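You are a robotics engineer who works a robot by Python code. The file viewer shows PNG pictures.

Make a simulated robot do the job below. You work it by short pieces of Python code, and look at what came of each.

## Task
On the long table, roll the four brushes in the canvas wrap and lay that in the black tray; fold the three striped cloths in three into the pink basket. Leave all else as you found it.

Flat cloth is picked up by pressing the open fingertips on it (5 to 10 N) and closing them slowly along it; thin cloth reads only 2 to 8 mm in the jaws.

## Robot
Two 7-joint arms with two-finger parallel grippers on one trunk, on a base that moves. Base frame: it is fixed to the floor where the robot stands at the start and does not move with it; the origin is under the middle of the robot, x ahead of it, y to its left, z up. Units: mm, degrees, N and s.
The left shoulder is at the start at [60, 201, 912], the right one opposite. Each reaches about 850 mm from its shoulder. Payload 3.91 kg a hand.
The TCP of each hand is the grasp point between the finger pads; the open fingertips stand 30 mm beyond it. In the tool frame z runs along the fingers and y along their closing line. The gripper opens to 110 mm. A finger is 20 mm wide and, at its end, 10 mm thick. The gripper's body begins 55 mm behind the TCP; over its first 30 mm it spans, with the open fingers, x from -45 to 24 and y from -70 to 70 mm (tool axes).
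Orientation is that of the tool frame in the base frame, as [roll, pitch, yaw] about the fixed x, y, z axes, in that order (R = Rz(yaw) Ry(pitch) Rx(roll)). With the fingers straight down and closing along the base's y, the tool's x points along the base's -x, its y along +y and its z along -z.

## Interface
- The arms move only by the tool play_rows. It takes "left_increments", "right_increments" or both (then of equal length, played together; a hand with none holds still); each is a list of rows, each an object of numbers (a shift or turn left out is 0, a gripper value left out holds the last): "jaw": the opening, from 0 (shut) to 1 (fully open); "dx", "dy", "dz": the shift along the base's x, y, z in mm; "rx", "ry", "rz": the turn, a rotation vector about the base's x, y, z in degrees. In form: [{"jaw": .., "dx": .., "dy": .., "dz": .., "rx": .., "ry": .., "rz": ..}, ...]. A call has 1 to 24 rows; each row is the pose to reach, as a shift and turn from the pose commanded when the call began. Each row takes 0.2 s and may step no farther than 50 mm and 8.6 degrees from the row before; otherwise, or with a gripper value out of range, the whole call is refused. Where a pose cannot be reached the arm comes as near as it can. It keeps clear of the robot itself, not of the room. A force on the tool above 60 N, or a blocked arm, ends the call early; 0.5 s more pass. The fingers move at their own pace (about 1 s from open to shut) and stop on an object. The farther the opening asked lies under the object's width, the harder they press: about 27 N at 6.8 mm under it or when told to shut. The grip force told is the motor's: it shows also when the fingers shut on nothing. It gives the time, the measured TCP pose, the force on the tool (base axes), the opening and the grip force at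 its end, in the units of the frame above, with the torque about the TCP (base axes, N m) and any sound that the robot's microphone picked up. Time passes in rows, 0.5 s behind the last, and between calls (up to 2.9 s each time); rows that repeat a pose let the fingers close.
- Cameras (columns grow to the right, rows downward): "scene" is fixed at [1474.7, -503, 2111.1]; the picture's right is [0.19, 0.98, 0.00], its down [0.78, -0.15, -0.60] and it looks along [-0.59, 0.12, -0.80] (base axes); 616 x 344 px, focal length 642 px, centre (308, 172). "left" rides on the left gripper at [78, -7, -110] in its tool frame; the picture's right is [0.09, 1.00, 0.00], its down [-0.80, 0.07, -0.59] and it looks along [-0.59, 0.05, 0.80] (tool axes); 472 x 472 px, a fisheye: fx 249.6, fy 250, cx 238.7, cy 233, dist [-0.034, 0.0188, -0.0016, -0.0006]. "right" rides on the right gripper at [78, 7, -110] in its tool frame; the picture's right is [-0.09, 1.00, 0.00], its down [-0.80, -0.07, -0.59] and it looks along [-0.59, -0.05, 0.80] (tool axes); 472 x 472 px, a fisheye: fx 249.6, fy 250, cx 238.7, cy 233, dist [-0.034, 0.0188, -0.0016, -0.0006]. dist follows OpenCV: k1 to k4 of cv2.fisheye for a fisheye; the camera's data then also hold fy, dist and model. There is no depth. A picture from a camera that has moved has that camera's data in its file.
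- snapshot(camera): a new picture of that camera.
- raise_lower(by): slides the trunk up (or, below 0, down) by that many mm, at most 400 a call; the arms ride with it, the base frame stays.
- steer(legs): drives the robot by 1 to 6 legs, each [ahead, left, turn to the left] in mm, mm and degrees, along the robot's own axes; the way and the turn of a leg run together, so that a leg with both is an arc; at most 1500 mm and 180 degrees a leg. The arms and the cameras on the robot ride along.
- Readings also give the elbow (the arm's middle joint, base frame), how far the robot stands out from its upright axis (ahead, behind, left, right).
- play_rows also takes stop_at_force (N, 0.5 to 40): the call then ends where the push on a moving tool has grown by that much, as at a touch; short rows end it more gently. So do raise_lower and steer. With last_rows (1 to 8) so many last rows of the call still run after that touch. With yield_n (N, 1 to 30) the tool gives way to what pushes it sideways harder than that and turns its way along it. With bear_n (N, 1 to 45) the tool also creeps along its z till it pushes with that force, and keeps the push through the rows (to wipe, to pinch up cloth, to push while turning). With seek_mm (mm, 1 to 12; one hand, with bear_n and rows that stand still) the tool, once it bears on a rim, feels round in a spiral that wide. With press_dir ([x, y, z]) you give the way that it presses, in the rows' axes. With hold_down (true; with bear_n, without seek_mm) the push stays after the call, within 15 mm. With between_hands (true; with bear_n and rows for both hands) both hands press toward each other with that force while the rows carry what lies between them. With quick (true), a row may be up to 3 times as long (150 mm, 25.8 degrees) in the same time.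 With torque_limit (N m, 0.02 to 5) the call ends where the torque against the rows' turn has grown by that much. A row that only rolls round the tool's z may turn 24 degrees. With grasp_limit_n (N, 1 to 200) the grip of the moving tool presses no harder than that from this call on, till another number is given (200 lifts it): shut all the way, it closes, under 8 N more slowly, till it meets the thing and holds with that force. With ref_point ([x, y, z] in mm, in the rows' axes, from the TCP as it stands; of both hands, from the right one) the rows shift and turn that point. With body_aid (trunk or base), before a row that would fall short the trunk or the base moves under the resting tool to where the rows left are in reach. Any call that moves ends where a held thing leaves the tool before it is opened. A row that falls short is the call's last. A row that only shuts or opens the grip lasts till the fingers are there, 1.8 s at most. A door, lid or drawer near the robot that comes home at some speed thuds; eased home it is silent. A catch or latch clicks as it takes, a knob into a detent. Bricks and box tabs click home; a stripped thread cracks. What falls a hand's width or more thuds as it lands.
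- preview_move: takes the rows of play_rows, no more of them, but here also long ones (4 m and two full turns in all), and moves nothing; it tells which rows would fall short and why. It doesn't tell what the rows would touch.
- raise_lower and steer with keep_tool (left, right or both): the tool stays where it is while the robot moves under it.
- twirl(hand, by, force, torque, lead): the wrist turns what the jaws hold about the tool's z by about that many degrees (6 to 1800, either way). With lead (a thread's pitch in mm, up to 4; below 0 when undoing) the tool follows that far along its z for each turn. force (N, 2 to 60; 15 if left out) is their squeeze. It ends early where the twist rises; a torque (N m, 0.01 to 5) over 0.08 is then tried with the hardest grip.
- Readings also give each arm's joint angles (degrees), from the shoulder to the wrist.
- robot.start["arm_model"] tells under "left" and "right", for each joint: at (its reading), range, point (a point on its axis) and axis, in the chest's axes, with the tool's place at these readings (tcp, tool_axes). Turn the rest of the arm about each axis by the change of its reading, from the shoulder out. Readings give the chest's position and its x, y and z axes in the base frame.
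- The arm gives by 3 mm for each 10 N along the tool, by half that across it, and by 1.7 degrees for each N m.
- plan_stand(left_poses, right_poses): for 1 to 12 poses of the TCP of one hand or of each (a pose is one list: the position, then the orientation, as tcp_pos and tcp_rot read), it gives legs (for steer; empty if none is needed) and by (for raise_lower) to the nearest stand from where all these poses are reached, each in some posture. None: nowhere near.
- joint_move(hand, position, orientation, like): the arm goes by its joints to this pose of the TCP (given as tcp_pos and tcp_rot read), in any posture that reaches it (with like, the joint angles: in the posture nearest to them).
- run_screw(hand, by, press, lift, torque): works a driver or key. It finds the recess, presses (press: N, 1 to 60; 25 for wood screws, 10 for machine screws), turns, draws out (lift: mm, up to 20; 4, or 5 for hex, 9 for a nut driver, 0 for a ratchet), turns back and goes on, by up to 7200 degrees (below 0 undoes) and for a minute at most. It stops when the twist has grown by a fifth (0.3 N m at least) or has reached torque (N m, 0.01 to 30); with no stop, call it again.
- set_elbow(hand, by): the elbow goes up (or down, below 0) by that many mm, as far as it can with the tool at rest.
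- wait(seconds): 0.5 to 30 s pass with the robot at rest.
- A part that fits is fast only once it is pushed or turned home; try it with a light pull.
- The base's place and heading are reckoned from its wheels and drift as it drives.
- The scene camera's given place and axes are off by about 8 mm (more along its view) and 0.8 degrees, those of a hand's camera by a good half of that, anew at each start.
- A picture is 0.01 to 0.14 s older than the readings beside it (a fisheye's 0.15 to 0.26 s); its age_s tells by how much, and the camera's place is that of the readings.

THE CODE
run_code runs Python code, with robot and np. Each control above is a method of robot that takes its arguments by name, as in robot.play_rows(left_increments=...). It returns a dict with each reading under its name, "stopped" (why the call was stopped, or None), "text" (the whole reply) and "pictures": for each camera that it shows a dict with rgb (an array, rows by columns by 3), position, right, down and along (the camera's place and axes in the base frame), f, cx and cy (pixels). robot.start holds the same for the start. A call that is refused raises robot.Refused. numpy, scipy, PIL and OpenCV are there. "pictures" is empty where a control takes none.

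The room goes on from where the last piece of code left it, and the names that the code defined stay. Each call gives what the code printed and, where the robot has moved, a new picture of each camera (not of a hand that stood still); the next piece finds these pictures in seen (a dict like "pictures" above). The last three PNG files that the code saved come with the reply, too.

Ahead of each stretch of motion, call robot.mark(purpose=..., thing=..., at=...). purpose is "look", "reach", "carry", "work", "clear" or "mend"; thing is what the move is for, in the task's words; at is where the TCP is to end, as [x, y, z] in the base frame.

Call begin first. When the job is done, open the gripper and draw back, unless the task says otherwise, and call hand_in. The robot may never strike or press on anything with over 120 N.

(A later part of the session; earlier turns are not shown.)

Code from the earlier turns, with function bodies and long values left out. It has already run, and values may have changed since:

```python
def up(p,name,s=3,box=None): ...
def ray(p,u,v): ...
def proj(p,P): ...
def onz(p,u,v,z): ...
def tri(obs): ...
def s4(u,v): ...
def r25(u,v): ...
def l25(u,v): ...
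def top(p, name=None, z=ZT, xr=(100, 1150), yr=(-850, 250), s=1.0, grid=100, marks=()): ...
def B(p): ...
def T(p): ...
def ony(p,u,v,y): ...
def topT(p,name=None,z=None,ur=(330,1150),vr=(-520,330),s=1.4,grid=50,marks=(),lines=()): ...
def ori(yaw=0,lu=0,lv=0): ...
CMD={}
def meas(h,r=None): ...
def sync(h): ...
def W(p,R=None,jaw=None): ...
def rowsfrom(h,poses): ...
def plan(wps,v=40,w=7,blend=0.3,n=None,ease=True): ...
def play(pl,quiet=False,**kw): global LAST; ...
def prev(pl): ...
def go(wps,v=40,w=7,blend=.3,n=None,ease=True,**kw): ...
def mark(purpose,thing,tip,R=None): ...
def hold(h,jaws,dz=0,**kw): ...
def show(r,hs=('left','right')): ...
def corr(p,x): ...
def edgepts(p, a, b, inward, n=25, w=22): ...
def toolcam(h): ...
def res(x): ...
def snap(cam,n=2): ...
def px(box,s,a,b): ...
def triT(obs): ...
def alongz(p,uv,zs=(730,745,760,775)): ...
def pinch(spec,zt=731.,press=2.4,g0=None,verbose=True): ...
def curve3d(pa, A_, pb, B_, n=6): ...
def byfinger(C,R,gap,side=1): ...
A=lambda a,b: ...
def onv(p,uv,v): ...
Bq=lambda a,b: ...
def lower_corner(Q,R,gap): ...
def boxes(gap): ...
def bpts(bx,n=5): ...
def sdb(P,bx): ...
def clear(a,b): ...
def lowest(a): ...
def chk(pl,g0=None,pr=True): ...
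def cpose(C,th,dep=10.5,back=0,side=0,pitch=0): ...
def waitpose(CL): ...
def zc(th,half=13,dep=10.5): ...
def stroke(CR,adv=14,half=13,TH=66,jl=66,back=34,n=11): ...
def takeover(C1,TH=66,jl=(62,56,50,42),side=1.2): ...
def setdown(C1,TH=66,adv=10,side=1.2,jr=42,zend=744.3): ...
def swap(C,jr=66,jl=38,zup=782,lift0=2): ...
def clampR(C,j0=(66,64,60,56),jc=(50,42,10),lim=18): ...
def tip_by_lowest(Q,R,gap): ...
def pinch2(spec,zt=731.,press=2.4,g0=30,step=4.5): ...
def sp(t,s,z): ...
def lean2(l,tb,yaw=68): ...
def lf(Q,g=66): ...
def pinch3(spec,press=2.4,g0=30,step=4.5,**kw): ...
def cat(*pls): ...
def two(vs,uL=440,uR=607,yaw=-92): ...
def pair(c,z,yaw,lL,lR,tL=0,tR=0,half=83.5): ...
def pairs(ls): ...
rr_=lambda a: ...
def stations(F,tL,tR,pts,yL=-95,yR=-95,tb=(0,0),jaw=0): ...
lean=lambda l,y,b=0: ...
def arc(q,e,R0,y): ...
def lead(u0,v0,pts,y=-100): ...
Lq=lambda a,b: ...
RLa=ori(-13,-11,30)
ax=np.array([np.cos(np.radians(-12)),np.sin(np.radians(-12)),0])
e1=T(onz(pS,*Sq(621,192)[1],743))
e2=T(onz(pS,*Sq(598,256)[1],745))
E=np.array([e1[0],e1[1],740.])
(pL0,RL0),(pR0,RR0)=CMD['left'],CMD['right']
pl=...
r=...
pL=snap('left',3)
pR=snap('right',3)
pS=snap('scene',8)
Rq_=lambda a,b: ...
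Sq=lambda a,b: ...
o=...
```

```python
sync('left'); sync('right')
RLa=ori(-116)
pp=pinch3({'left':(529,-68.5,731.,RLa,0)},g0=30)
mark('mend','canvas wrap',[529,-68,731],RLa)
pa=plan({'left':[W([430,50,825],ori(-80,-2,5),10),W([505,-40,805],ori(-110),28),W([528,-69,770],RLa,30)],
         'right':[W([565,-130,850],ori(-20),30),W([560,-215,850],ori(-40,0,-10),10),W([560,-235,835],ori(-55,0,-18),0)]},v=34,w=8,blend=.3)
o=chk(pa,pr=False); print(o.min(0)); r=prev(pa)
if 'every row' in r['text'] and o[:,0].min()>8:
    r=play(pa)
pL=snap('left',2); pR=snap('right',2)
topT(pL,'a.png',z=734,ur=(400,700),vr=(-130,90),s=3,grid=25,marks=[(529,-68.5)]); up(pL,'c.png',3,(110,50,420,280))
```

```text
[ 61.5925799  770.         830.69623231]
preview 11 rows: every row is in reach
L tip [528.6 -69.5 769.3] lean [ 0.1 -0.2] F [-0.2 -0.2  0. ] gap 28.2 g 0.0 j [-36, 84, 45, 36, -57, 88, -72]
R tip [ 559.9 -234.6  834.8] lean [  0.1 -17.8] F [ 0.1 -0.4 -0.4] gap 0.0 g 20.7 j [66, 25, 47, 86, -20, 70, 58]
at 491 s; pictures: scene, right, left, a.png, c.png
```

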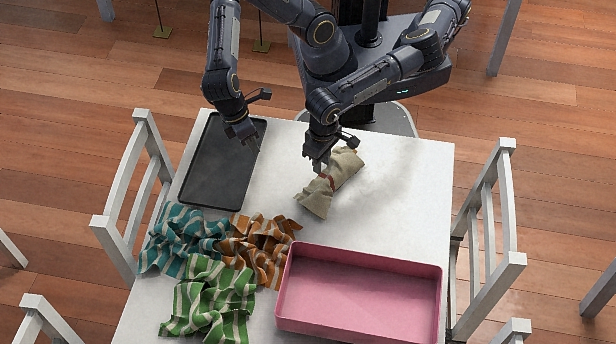

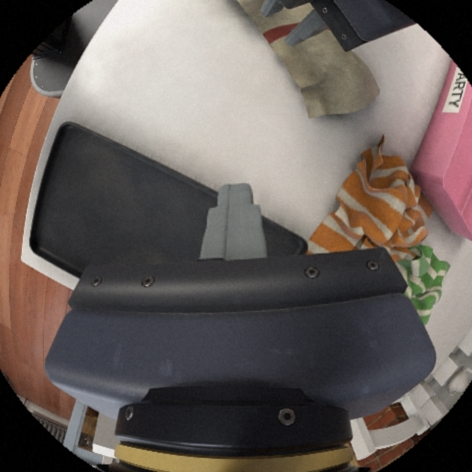

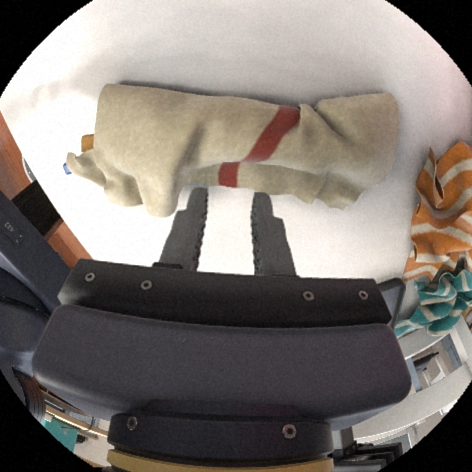

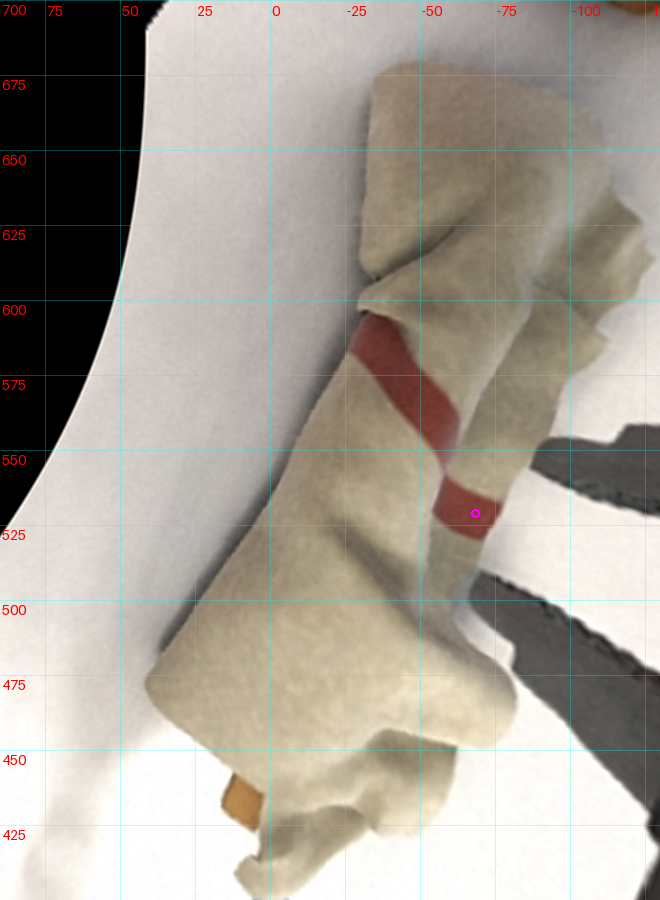

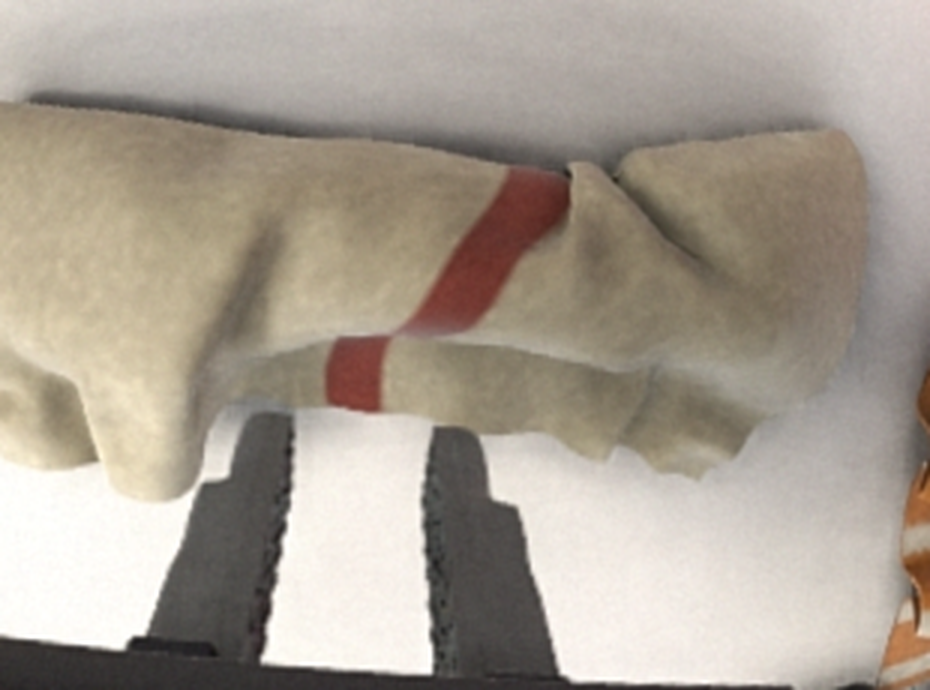

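```python
sync('left'); sync('right')
pp=pinch3({'left':(536,-73,731.,RLa,0)},g0=30)
pa=plan({'left':[W(pp['left'][0][0]+[0,0,7],RLa,30)]},v=16)
r=play(cat(pa,pp),grasp_limit_n=200)
if r['left_finger_gap']>1.3:
    pl=plan({'left':[W([538,-68,762],ori(-115),0),W([544,-42,800],ori(-112,0,6),0),W([550,5,818],ori(-108,0,14),0),W([552,50,806],ori(-104,0,22),0)],
             'right':[W([560,-235,835],ori(-58,0,-18),0),W([555,-215,835],ori(-70,0,-18),0),W([545,-185,830],ori(-85,0,-18),0),W([535,-150,820],ori(-100,0,-18),0)]},v=18,w=7,blend=.25)
    o=chk(pl,pr=False); print(o.min(0)); r=prev(pl)
    if 'every row' in r['text'] and o[:,0].min()>8: r=play(pl)
pL=snap('left',2);pR=snap('right',3);pS=snap('scene',8)
up(pR,'a.png',3,(70,0,400,230)); up(pS,'s.png',7,(275,115,410,240)); up(pL,'c.png',2)
```

```text
L tip [536.3 -72.8 730.9] lean [-0.1  0. ] F [-0.5 -0.4  4.4] gap 1.6 g 27.2 j [-36, 88, 46, 35, -60, 86, -74]
R tip [ 559.4 -234.9  834.7] lean [  0.2 -17.7] F [-0.  -0.5  0. ] gap 0.0 g 21.0 j [66, 25, 47, 86, -20, 70, 58]
[ 61.15065318 737.58269512 816.4201743 ]
preview 12 rows: every row is in reach
L tip [552.4  49.9 806.2] lean [-0.3 22. ] F [-1.9 -0.1  0.4] gap 1.6 g 26.9 j [-9, 74, 56, 53, -49, 79, -72]
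R tip [ 534.3 -150.8  819.8] lean [ -0.1 -18.3] F [-0.2 -0.3 -0.4] gap 0.0 g 21.1 j [51, 20, 37, 98, -15, 59, 110]
at 498 s; pictures: scene, right, left, a.png, s.png, c.png
```

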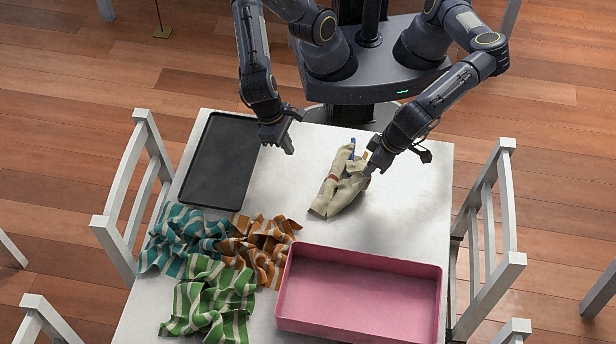

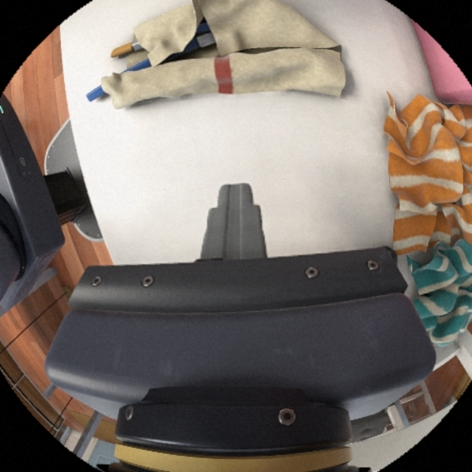

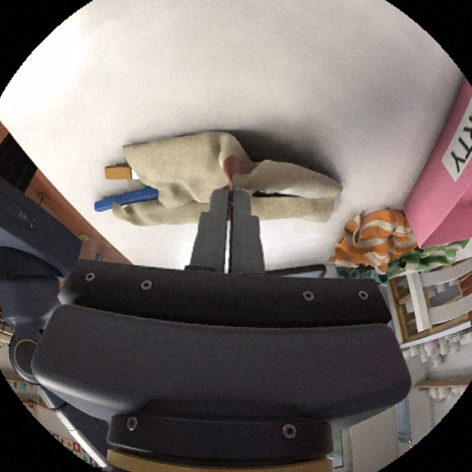

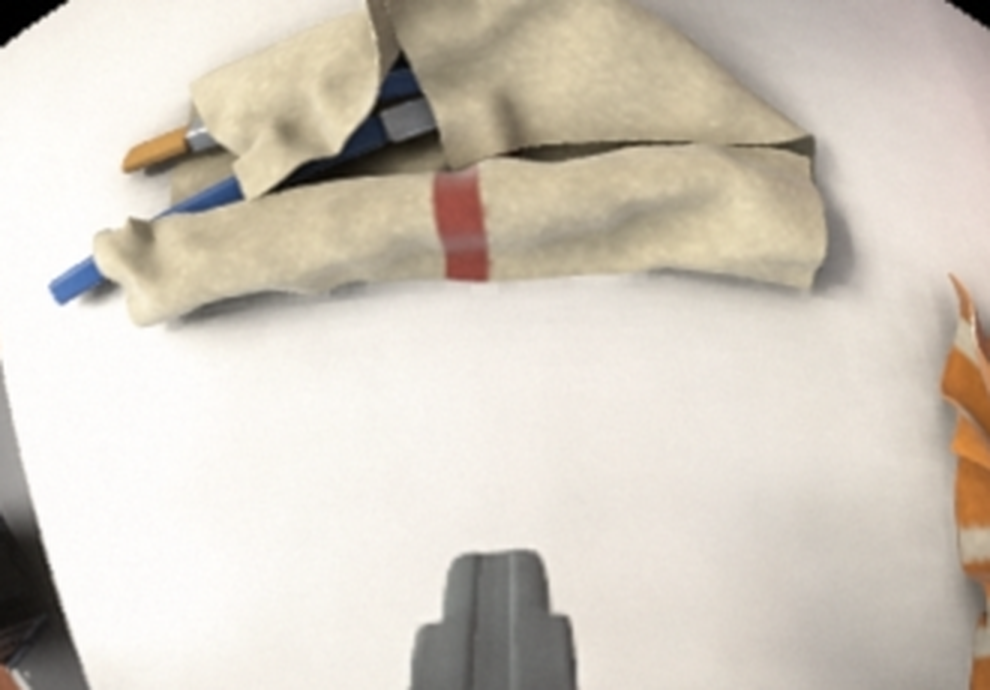

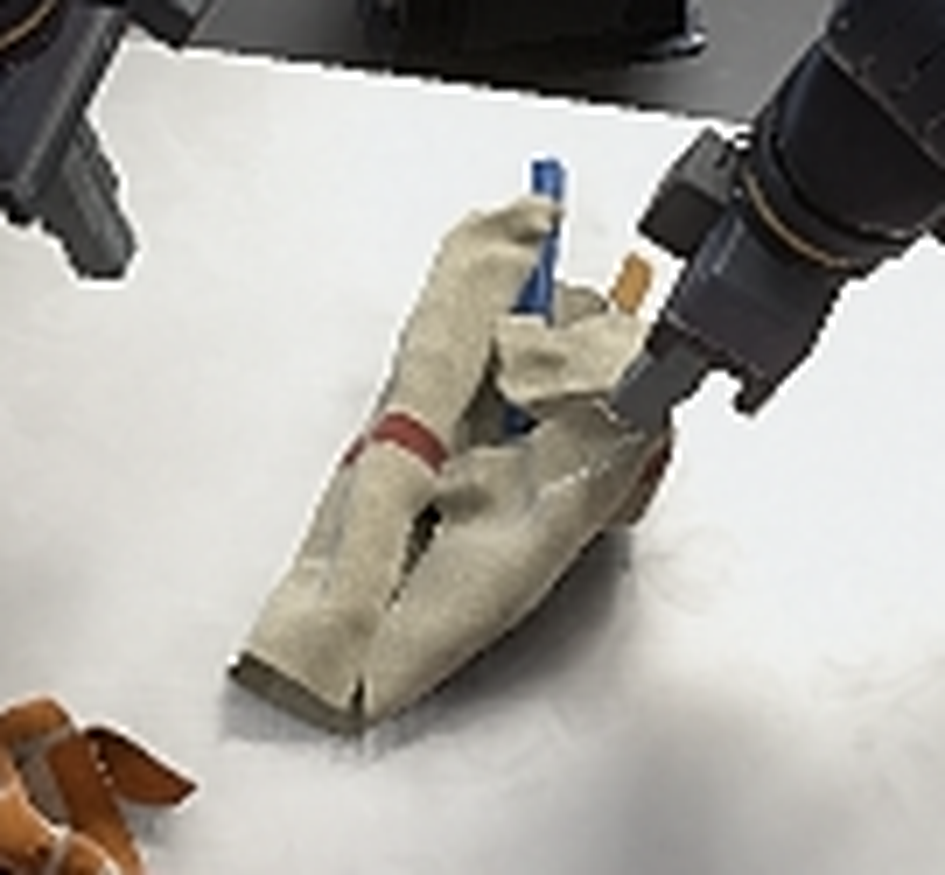

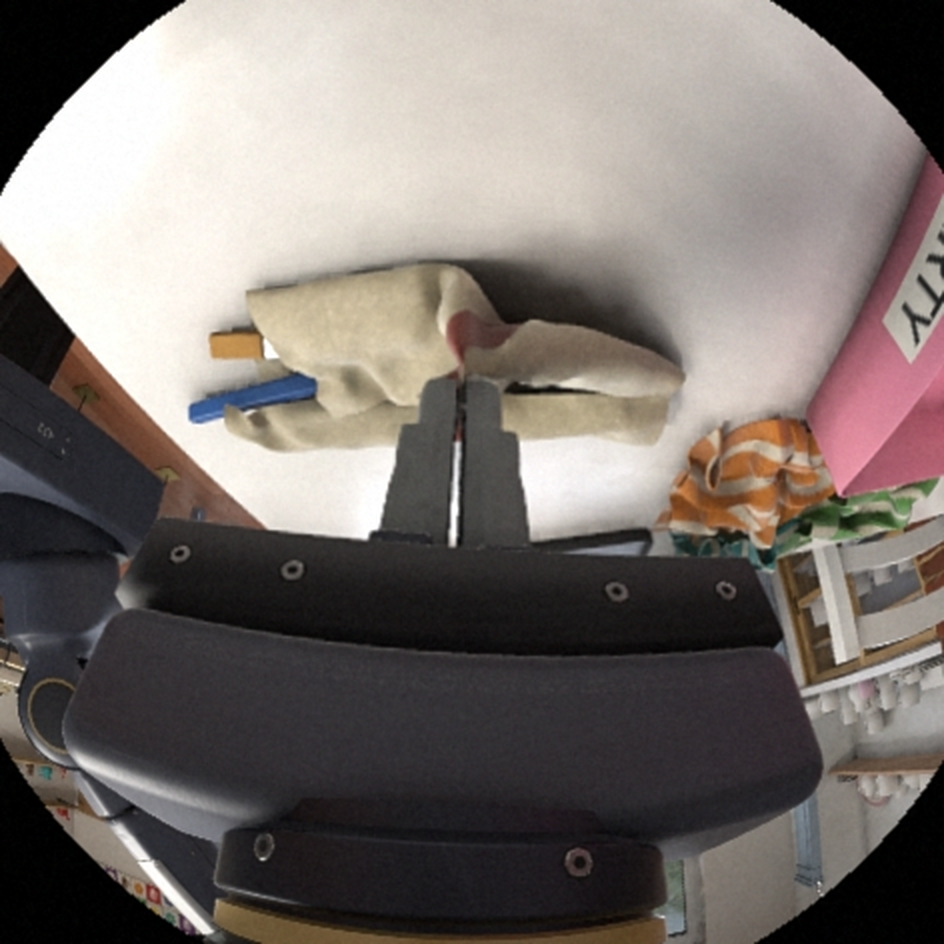

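```python
sync('left'); sync('right')
pl=plan({'left':[W([558,80,780],ori(-103,0,26),0),W([562,100,752],ori(-102,0,28),0),W([563,106,740],ori(-102,0,28),0)]},v=14,w=7,blend=.25)
r=prev(pl)
if 'every row' in r['text']:
    r=play(pl,quiet=True)
    pL0,RL0=CMD['left']
    r=play({'left':[(pL0+[0,0,1],RL0,18)]},quiet=True)
    pl=plan({'left':[W(pL0+[0,12,24],RL0,18),W([510,80,810],ori(-100,0,8),6),W([455,10,825],ori(-100,0,-5),0)],
             'right':[W([545,-135,822],ori(-100,0,-16),0),W([585,-80,825],ori(-100,0,-10),0),W([610,-30,825],ori(-100,0,-5),0)]},v=30,w=7,blend=.3)
    o=chk(pl,pr=False); print(o.min(0)); r=prev(pl)
    if 'every row' in r['text'] and o[:,0].min()>8: r=play(pl)
pL=snap('left',3);pR=snap('right',3);pS=snap('scene',8)
up(pR,'a.png',3,(40,30,370,280)); up(pS,'s.png',7,(275,115,410,240)); up(pL,'c.png',3,(130,30,460,280))
```

```text
preview 8 rows: every row is in reach
[ 25.00432229 747.36815514 817.6436481 ]
preview 9 rows: every row is in reach
L tip [454.8   9.8 825.1] lean [ 0.1 -4.9] F [ 0.5 -0.1 -0.2] gap 0.0 g 21.0 j [-26, 65, 46, 68, -54, 88, -46]
R tip [610.1 -29.6 824.7] lean [ 0.2 -5. ] F [ 0.1 -0.2 -0.2] gap 0.0 g 21.7 j [20, 39, 31, 75, -36, 73, 138]
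at 503 s; pictures: scene, right, left, a.png, s.png, c.png
```

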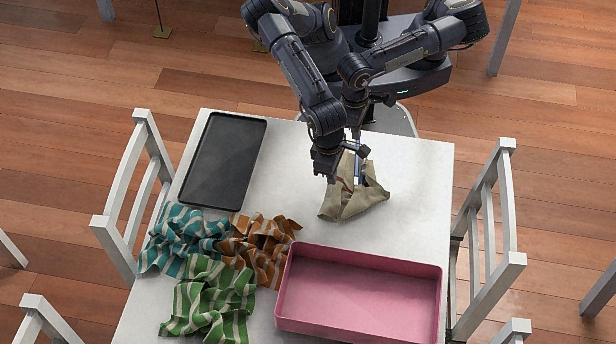

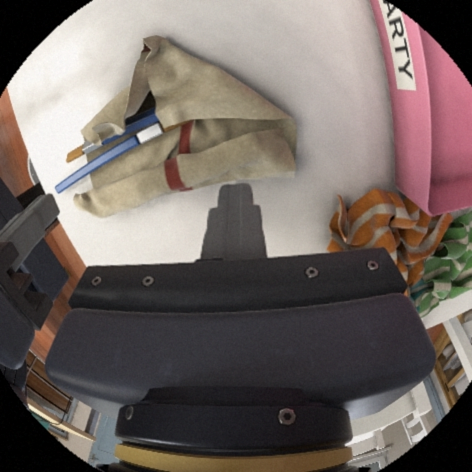

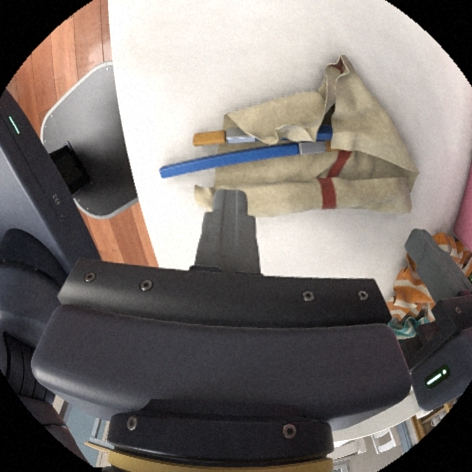

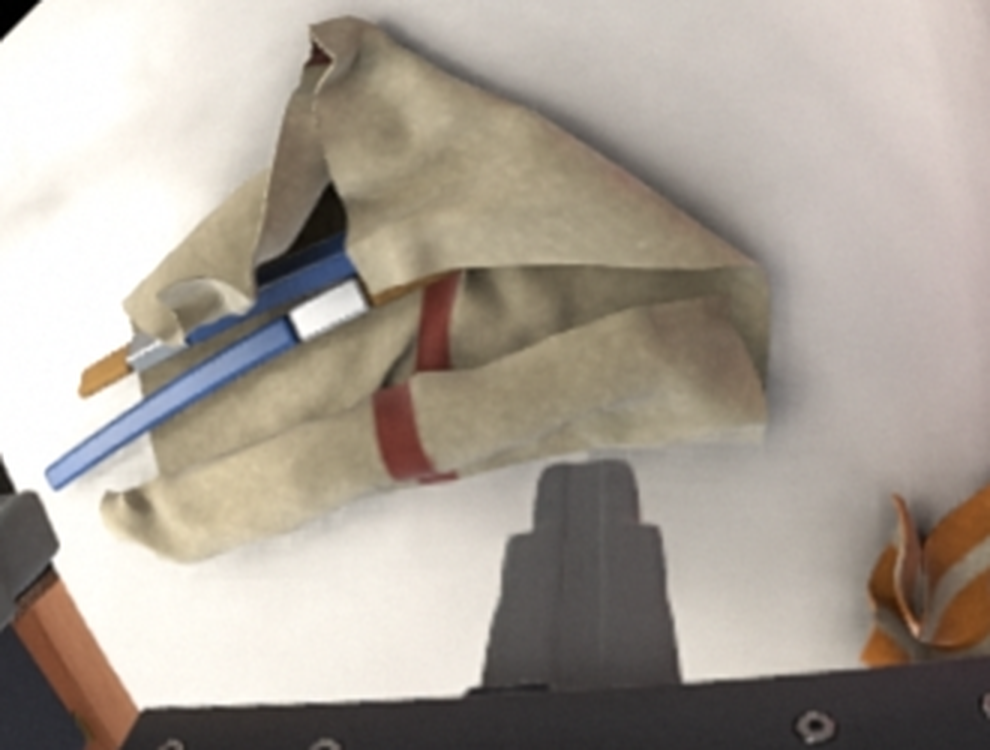

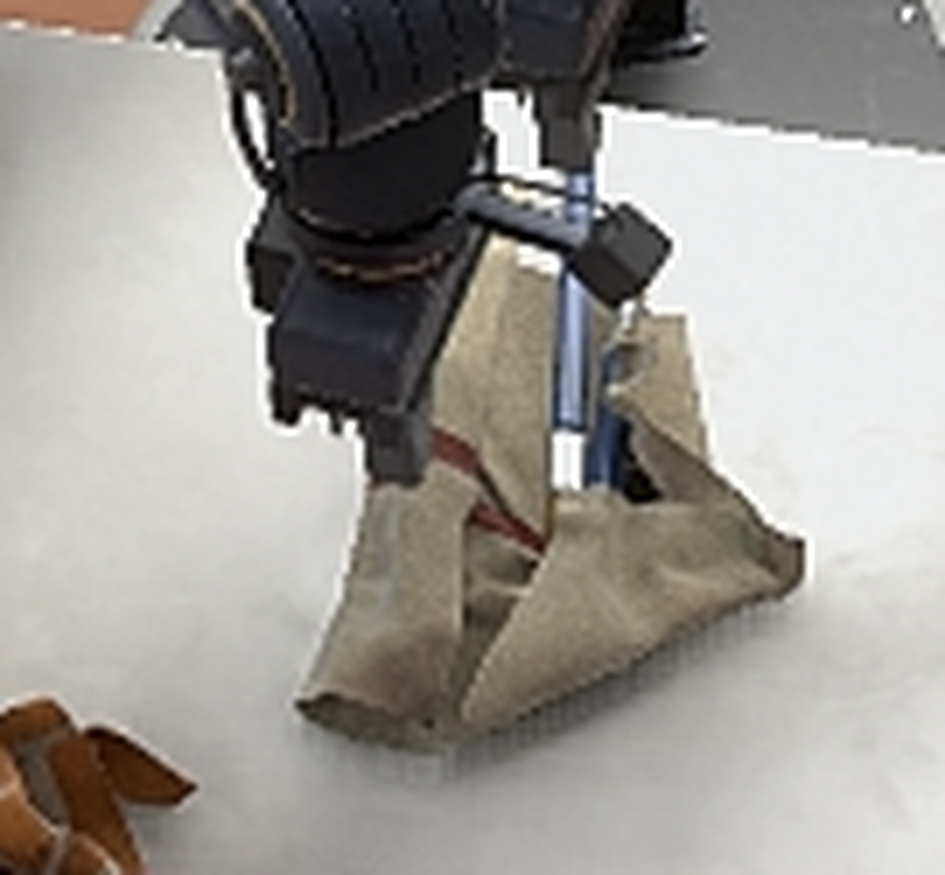

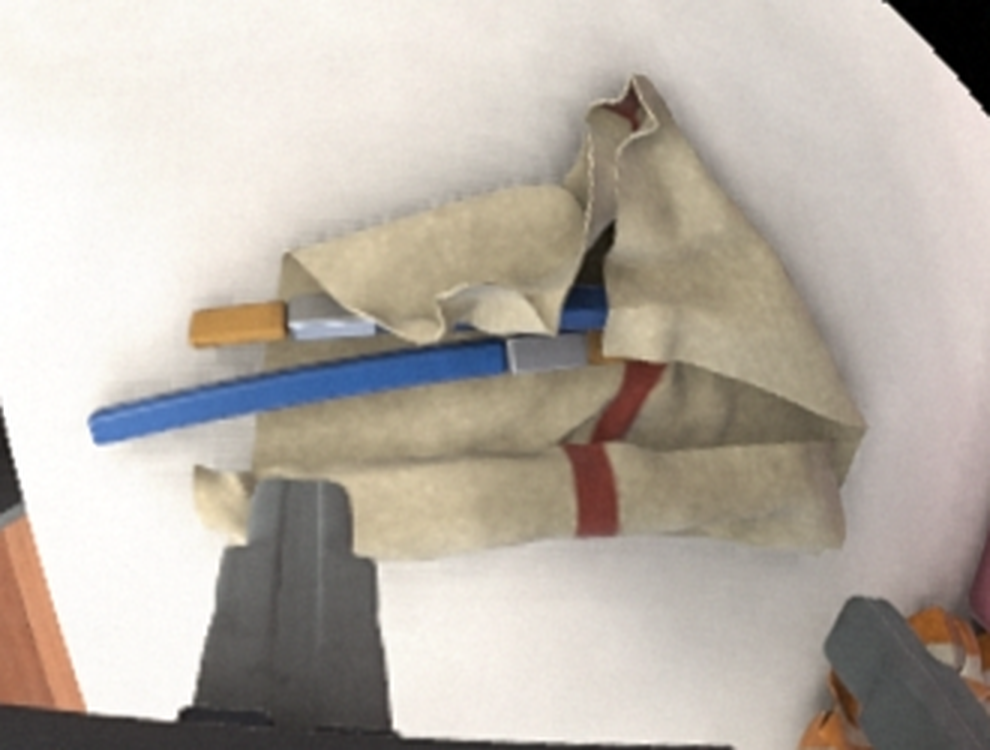

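```python
Lq=lambda a,b:(pL,px((130,30),3,a,b)); Rq_=lambda a,b:(pR,px((40,30),3,a,b)); Sq=lambda a,b:(pS,px((275,115),7,a,b))
for n,o in dict(blue_end=[Lq(92,428),Rq_(50,480)],blue_ferr=[Lq(507,355),Rq_(297,330)],blue_ferr2=[Lq(585,350),Rq_(365,293)],br_end=[Lq(192,330),Rq_(82,388)],br_ferr=[Lq(286,318),Rq_(128,358)],
  farcorner=[Lq(605,358),Rq_(372,293)],farear=[Lq(668,360),Rq_(420,280)],farfold=[Lq(865,428),Rq_(762,265)],apex=[Lq(636,76),Rq_(312,28)],nearcorner=[Lq(430,342),Rq_(172,345)],nearkink=[Lq(555,333),Rq_(255,305)],nearfold=[Lq(287,254),Rq_(123,303)],
  in_stripe=[Lq(585,445),Rq_(392,388)],in_right=[Lq(598,535),Rq_(412,480)],in_near=[Lq(195,467),Rq_(103,497)],in_farright=[Lq(840,548),Rq_(763,440)],in_farcorner=[Lq(825,445),Rq_(705,297)]).items(): print(n,triT(o))
topT(pL,'a.png',z=742,ur=(360,690),vr=(-110,150),s=3,grid=25)
topT(pR,'b.png',z=742,ur=(360,690),vr=(-110,150),s=3,grid=25)
up(pS,'c.png',16,(308,195,358,230))
```

```text
blue_end (array([382.8,   9.8, 740.6]), [0.5, 0.5])
blue_ferr (array([520.7,  22.7, 741.2]), [1.5, 1.5])
blue_ferr2 (array([547.5,  25.3, 741.3]), [0.6, 0.6])
br_end (array([421.5,  38. , 739.8]), [1.0, 1.0])
br_ferr (array([451.8,  39.2, 743.3]), [1.0, 1.0])
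farcorner (array([552.1,  24.4, 748.3]), [0.4, 0.4])
farear (array([570.7,  24.9, 756.5]), [1.8, 1.8])
farfold (array([669.4,   1.4, 744.7]), [0.7, 0.7])
apex (array([560.9, 115.3, 752.7]), [1.7, 1.7])
nearcorner (array([492.4,  34.9, 772.3]), [0.7, 0.7])
nearkink (array([526.7,  36.2, 775. ]), [1.9, 1.9])
nearfold (array([453.6,  59.5, 736.8]), [0.6, 0.6])
in_stripe (array([547.4,  -6.9, 745.8]), [1.0, 1.0])
in_right (array([549. , -33.8, 761.4]), [1.7, 1.7])
in_near (array([418.5,  -4.8, 751.3]), [1.0, 1.0])
in_farright (array([657.5, -46.7, 758.9]), [3.8, 3.8])
in_farcorner (array([649.7,  -5.7, 744.8]), [0.1, 0.1])
at 503 s; pictures: a.png, b.png, c.png
```

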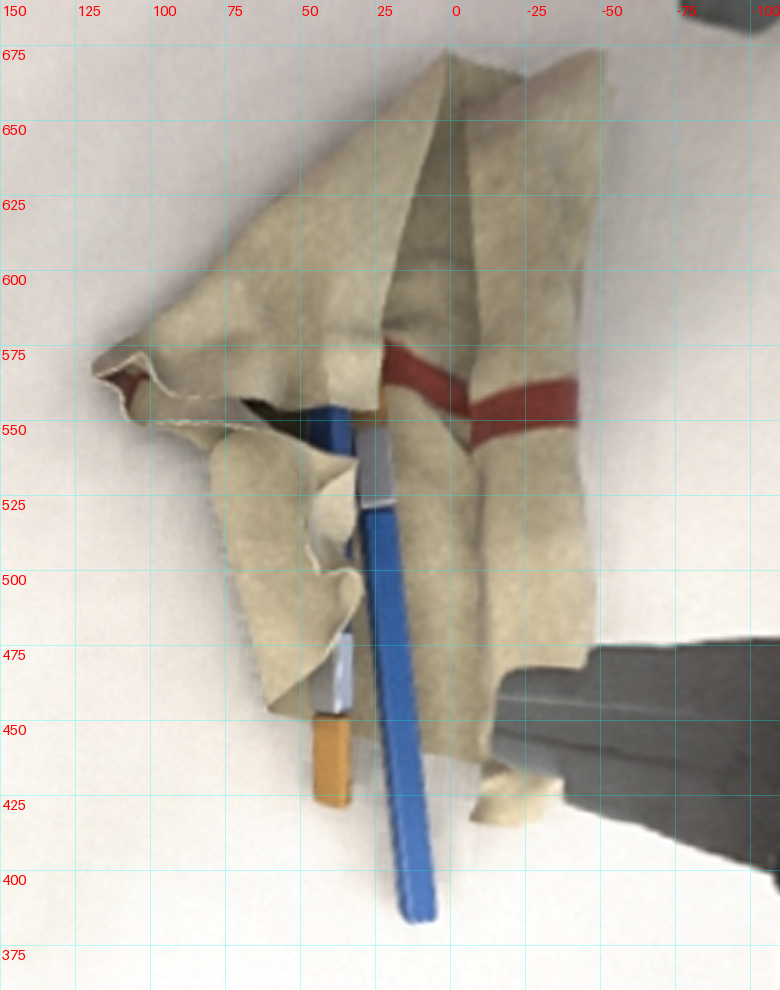

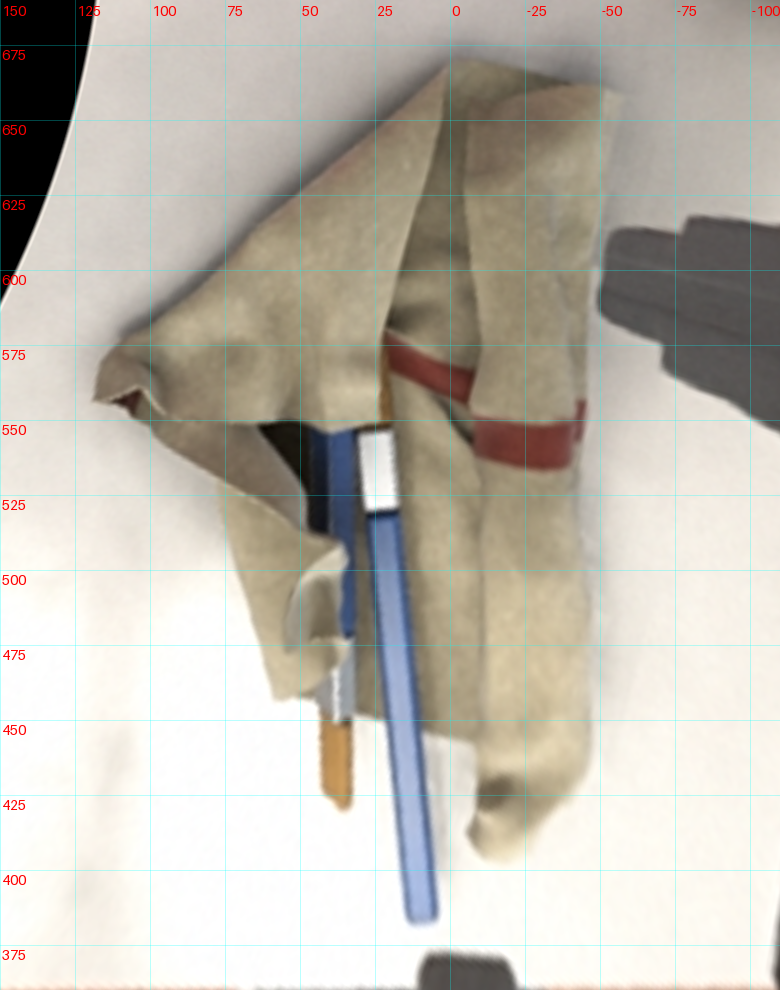

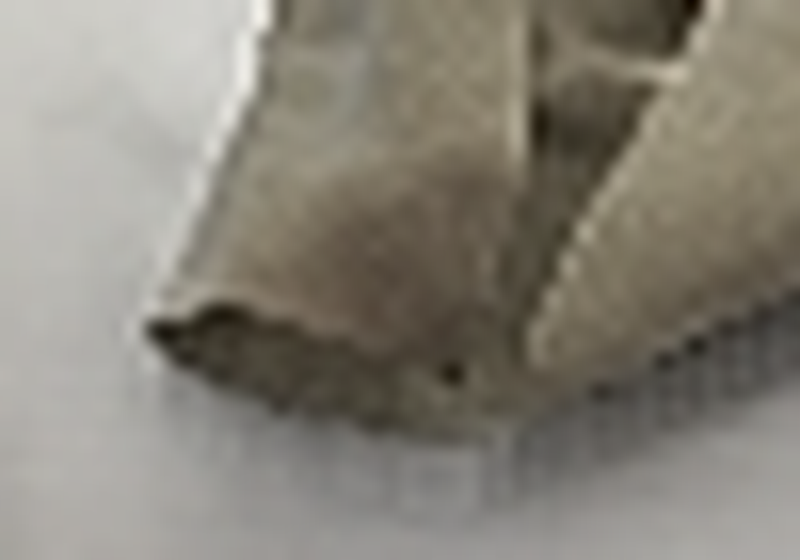

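```python
sync('left'); sync('right')
R0_=ori(-98); Rr=ori(-100,0,-6)
mark('mend','canvas wrap',[450,138,735],R0_)
pa=plan({'left':[W([490,8,790],R0_,0),W([494,10,750],R0_,0),W([494,50,748],R0_,0),W([488,76,738],R0_,0),W([470,110,735],R0_,0),W([452,140,735],R0_,0),W([440,165,775],R0_,0)],
         'right':[W([640,-45,825],Rr,0)]*7},v=14,w=7,blend=.15)
o=chk(pa,pr=False); print(o.min(0)); r=prev(pa)
if 'every row' in r['text'] and o[:,0].min()>8:
    r=play(pa,quiet=True)
    pb=plan({'left':[W([425,185,800],ori(-90),0)]*2,'right':[W([590,-15,800],Rr,0),W([556,6,772],ori(-100),0)]},v=24,w=7,blend=.25)
    o=chk(pb,pr=False); print(o.min(0)); r=prev(pb)
    if 'every row' in r['text'] and o[:,0].min()>8: r=play(pb)
pL=snap('left',2);pR=snap('right',3);pS=snap('scene',8)
up(pR,'a.png',3,(60,10,390,260)); up(pS,'s.png',7,(295,115,430,240)); topT(pR,'c.png',z=742,ur=(360,690),vr=(-90,170),s=3,grid=25)
```

```text
[ 36.53548053 735.         823.68770188]
preview 22 rows: every row is in reach
[ 78.49378108 779.34383295 772.        ]
preview 7 rows: every row is in reach
L tip [424.4 185.8 800.1] lean [-0.  -0.1] F [-0.  -0.2  0. ] gap 0.0 g 21.4 j [3, 50, 48, 91, -54, 76, -49]
R tip [555.7   6.6 772.2] lean [-0.5  0.2] F [ 0.2 -0.2 -0.2] gap 0.0 g 21.3 j [13, 40, 27, 88, -42, 65, 152]
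at 510 s; pictures: scene, right, left, a.png, s.png, c.png
```

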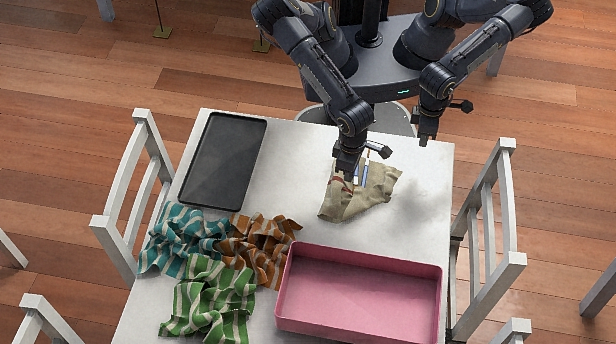

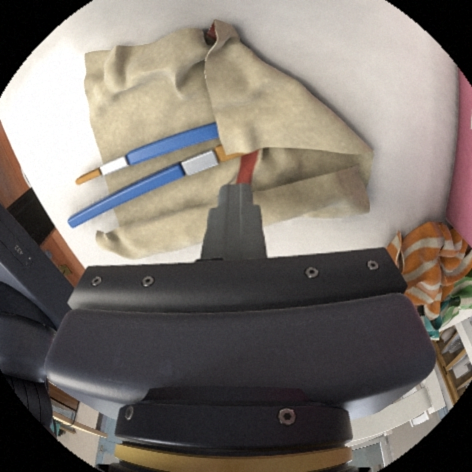

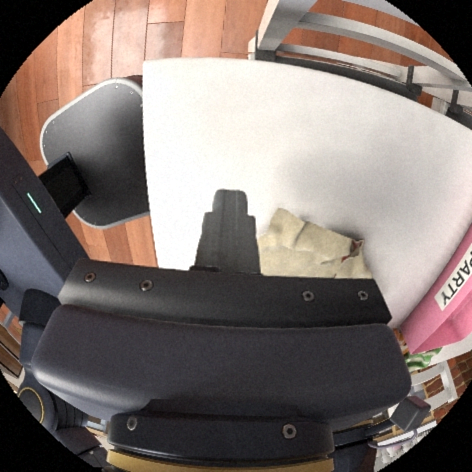

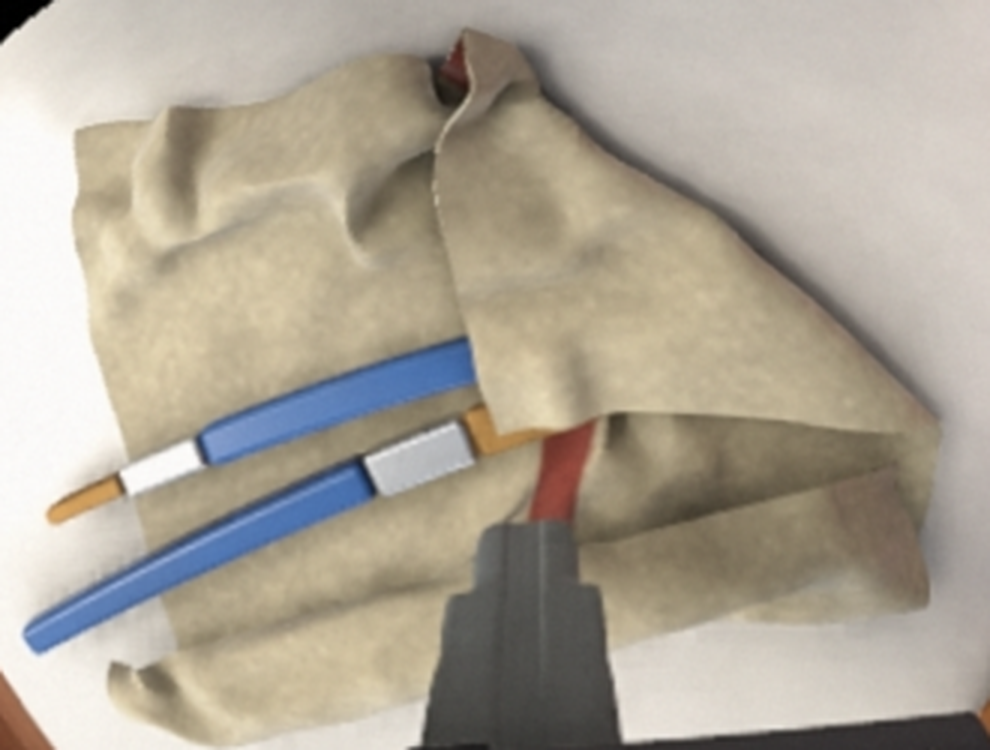

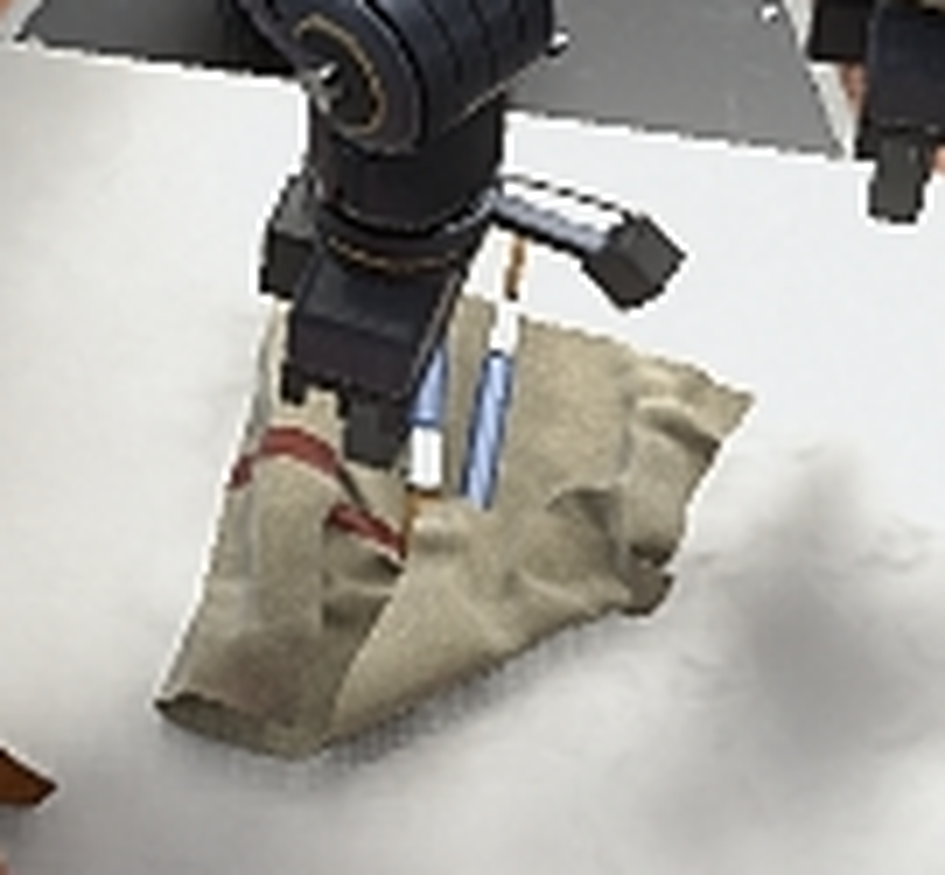

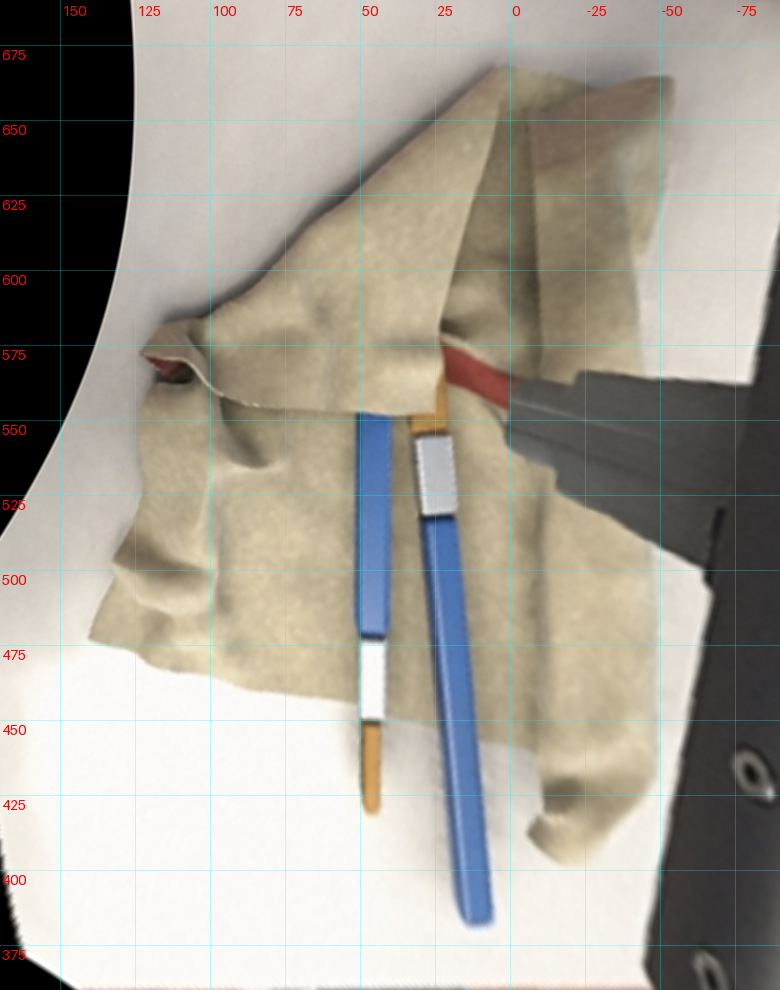

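```python
sync('left'); sync('right')
R0_=ori(-95)
pa=plan({'right':[W([543,12,750],ori(-98),0),W([548,17,746],R0_,0),W([575,45,745.8],R0_,0),W([592,66,745],R0_,0),W([606,78,736],R0_,0),W([652,116,734.5],R0_,0),W([674,130,735],R0_,0),W([672,120,775],R0_,0),W([640,20,815],ori(-95,0,-5),0)]},v=14,w=7,blend=.12)
o=chk(pa,pr=False); print(o.min(0),len(pa['right'])); r=prev(pa)
if 'every row' in r['text'] and o[:,0].min()>8: r=play(pa)
pL=snap('left',2);pR=snap('right',3);pS=snap('scene',8)
up(pR,'a.png',3,(10,30,340,280)); up(pS,'s.png',7,(295,115,430,240)); topT(pR,'c.png',z=738,ur=(360,720),vr=(-90,170),s=2.8,grid=25)
```

```text
[ 60.00847127 800.08259241 734.56038005] 28
preview 28 rows: every row is in reach
L tip [424.6 185.8 800. ] lean [-0.  -0.1] F [ 0.   0.  -0.1] gap 0.0 g 20.7 j [3, 50, 48, 91, -54, 76, -49]
R tip [640.4  20.4 815.6] lean [ 0.4 -5.1] F [-0.1 -0.1 -0.3] gap 0.0 g 21.2 j [13, 48, 30, 63, -38, 77, 135]
at 516 s; pictures: scene, right, a.png, s.png, c.png
```

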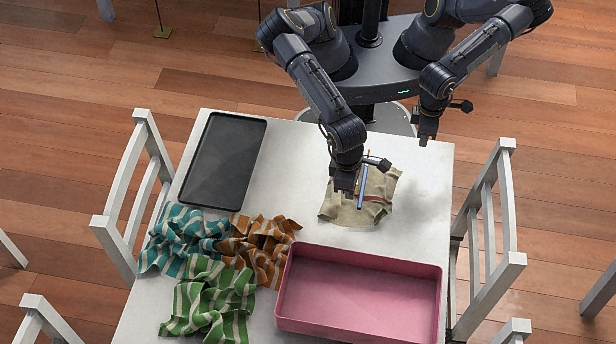

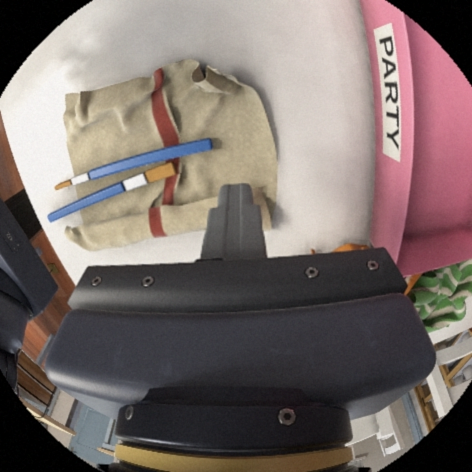

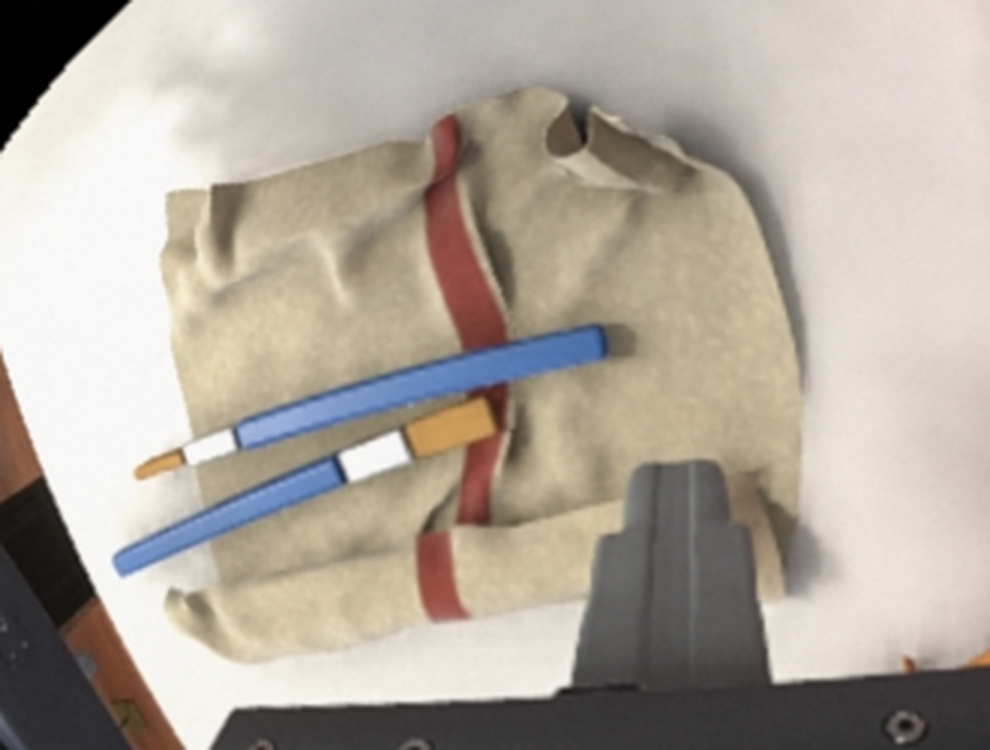

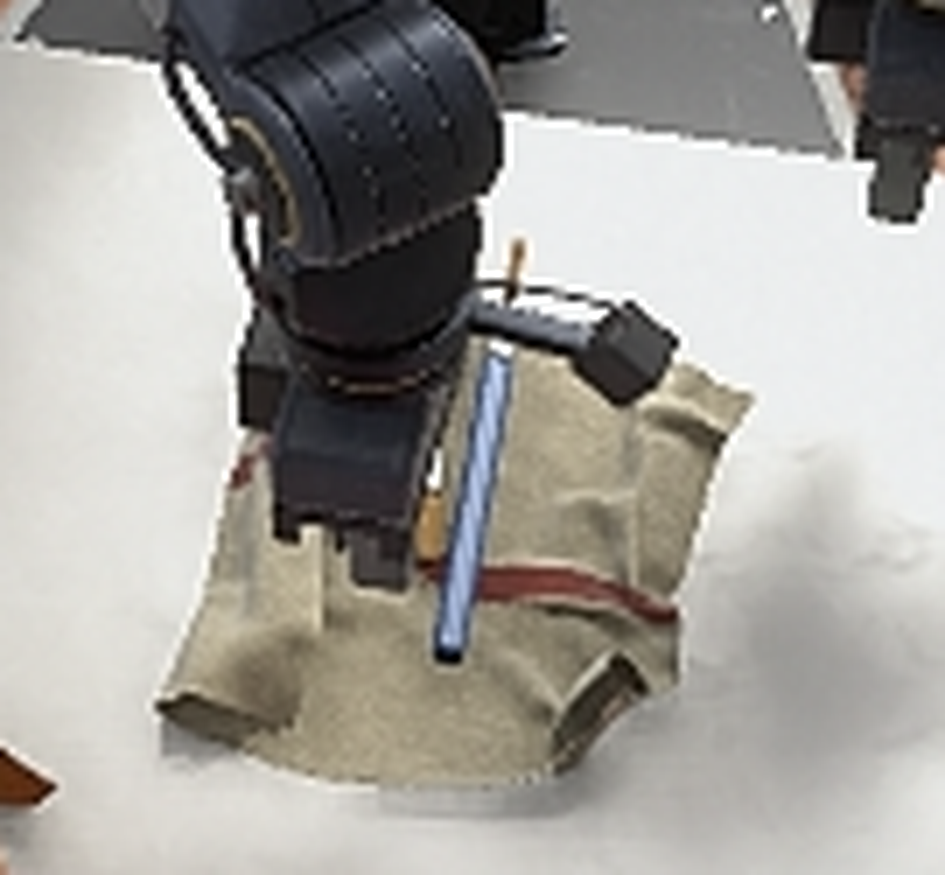

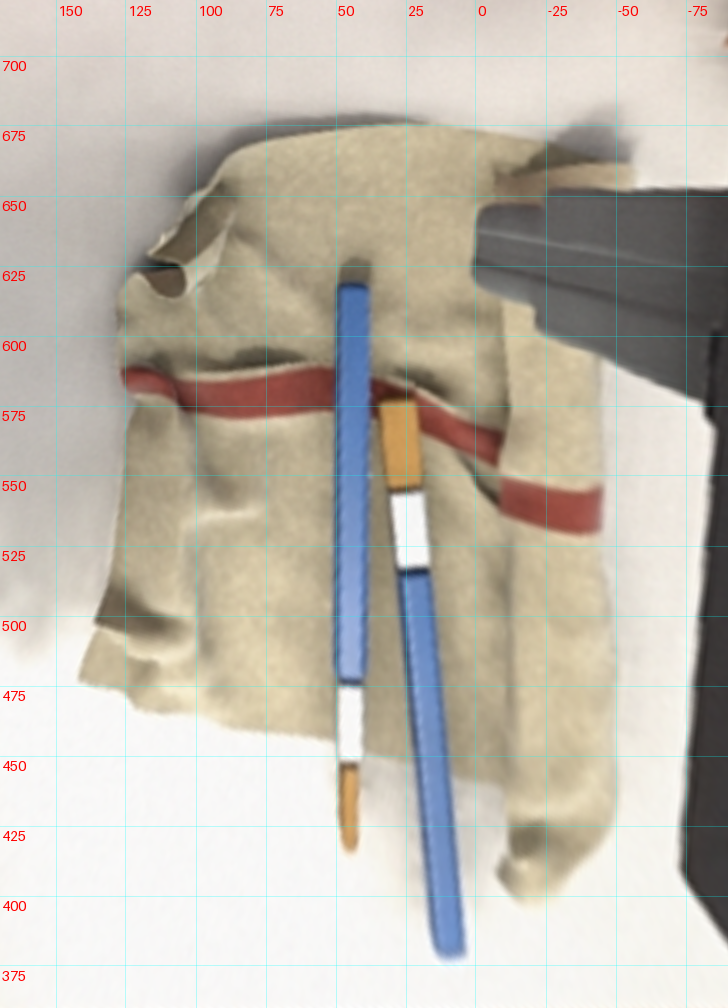

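```python
Lq=None
sync('left'); sync('right')
RLa=ori(5.5); g=np.array([458,17,732.6])
mark('mend','brush',g,RLa)
pa=plan({'left':[W([430,110,805],ori(-55),10),W([450,35,795],ori(-8),20),W(g+[0,0,32],RLa,20)],
         'right':[W([640,-50,830],ori(-95,0,-10),0),W([630,-110,830],ori(-95,0,-16),0),W([625,-135,825],ori(-95,0,-20),0)]},v=34,w=8,blend=.3)
o=chk(pa,pr=False); print(o.min(0),len(pa['right'])); r=prev(pa)
if 'every row' in r['text'] and o[:,0].min()>8: r=play(pa)
pL=snap('left',2);pR=snap('right',3);pS=snap('scene',8)
topT(pL,'c.png',z=739,ur=(370,600),vr=(-70,110),s=4,grid=25,marks=[g[:2]]); up(pR,'a.png',3,(70,0,400,200))
```

```text
[121.6716307  764.6        816.19186913] 14
preview 14 rows: every row is in reach
L tip [458.2  16.4 765. ] lean [0.2 0. ] F [ 0.1 -0.1  0.1] gap 17.9 g 0.1 j [-28, 62, 29, 74, -42, 70, 53]
R tip [ 624.6 -135.5  824.3] lean [ -0.2 -20.1] F [-0.4 -0.1 -1. ] gap 0.0 g 21.4 j [44, 35, 39, 76, -23, 69, 110]
at 519 s; pictures: scene, right, left, c.png, a.png
```

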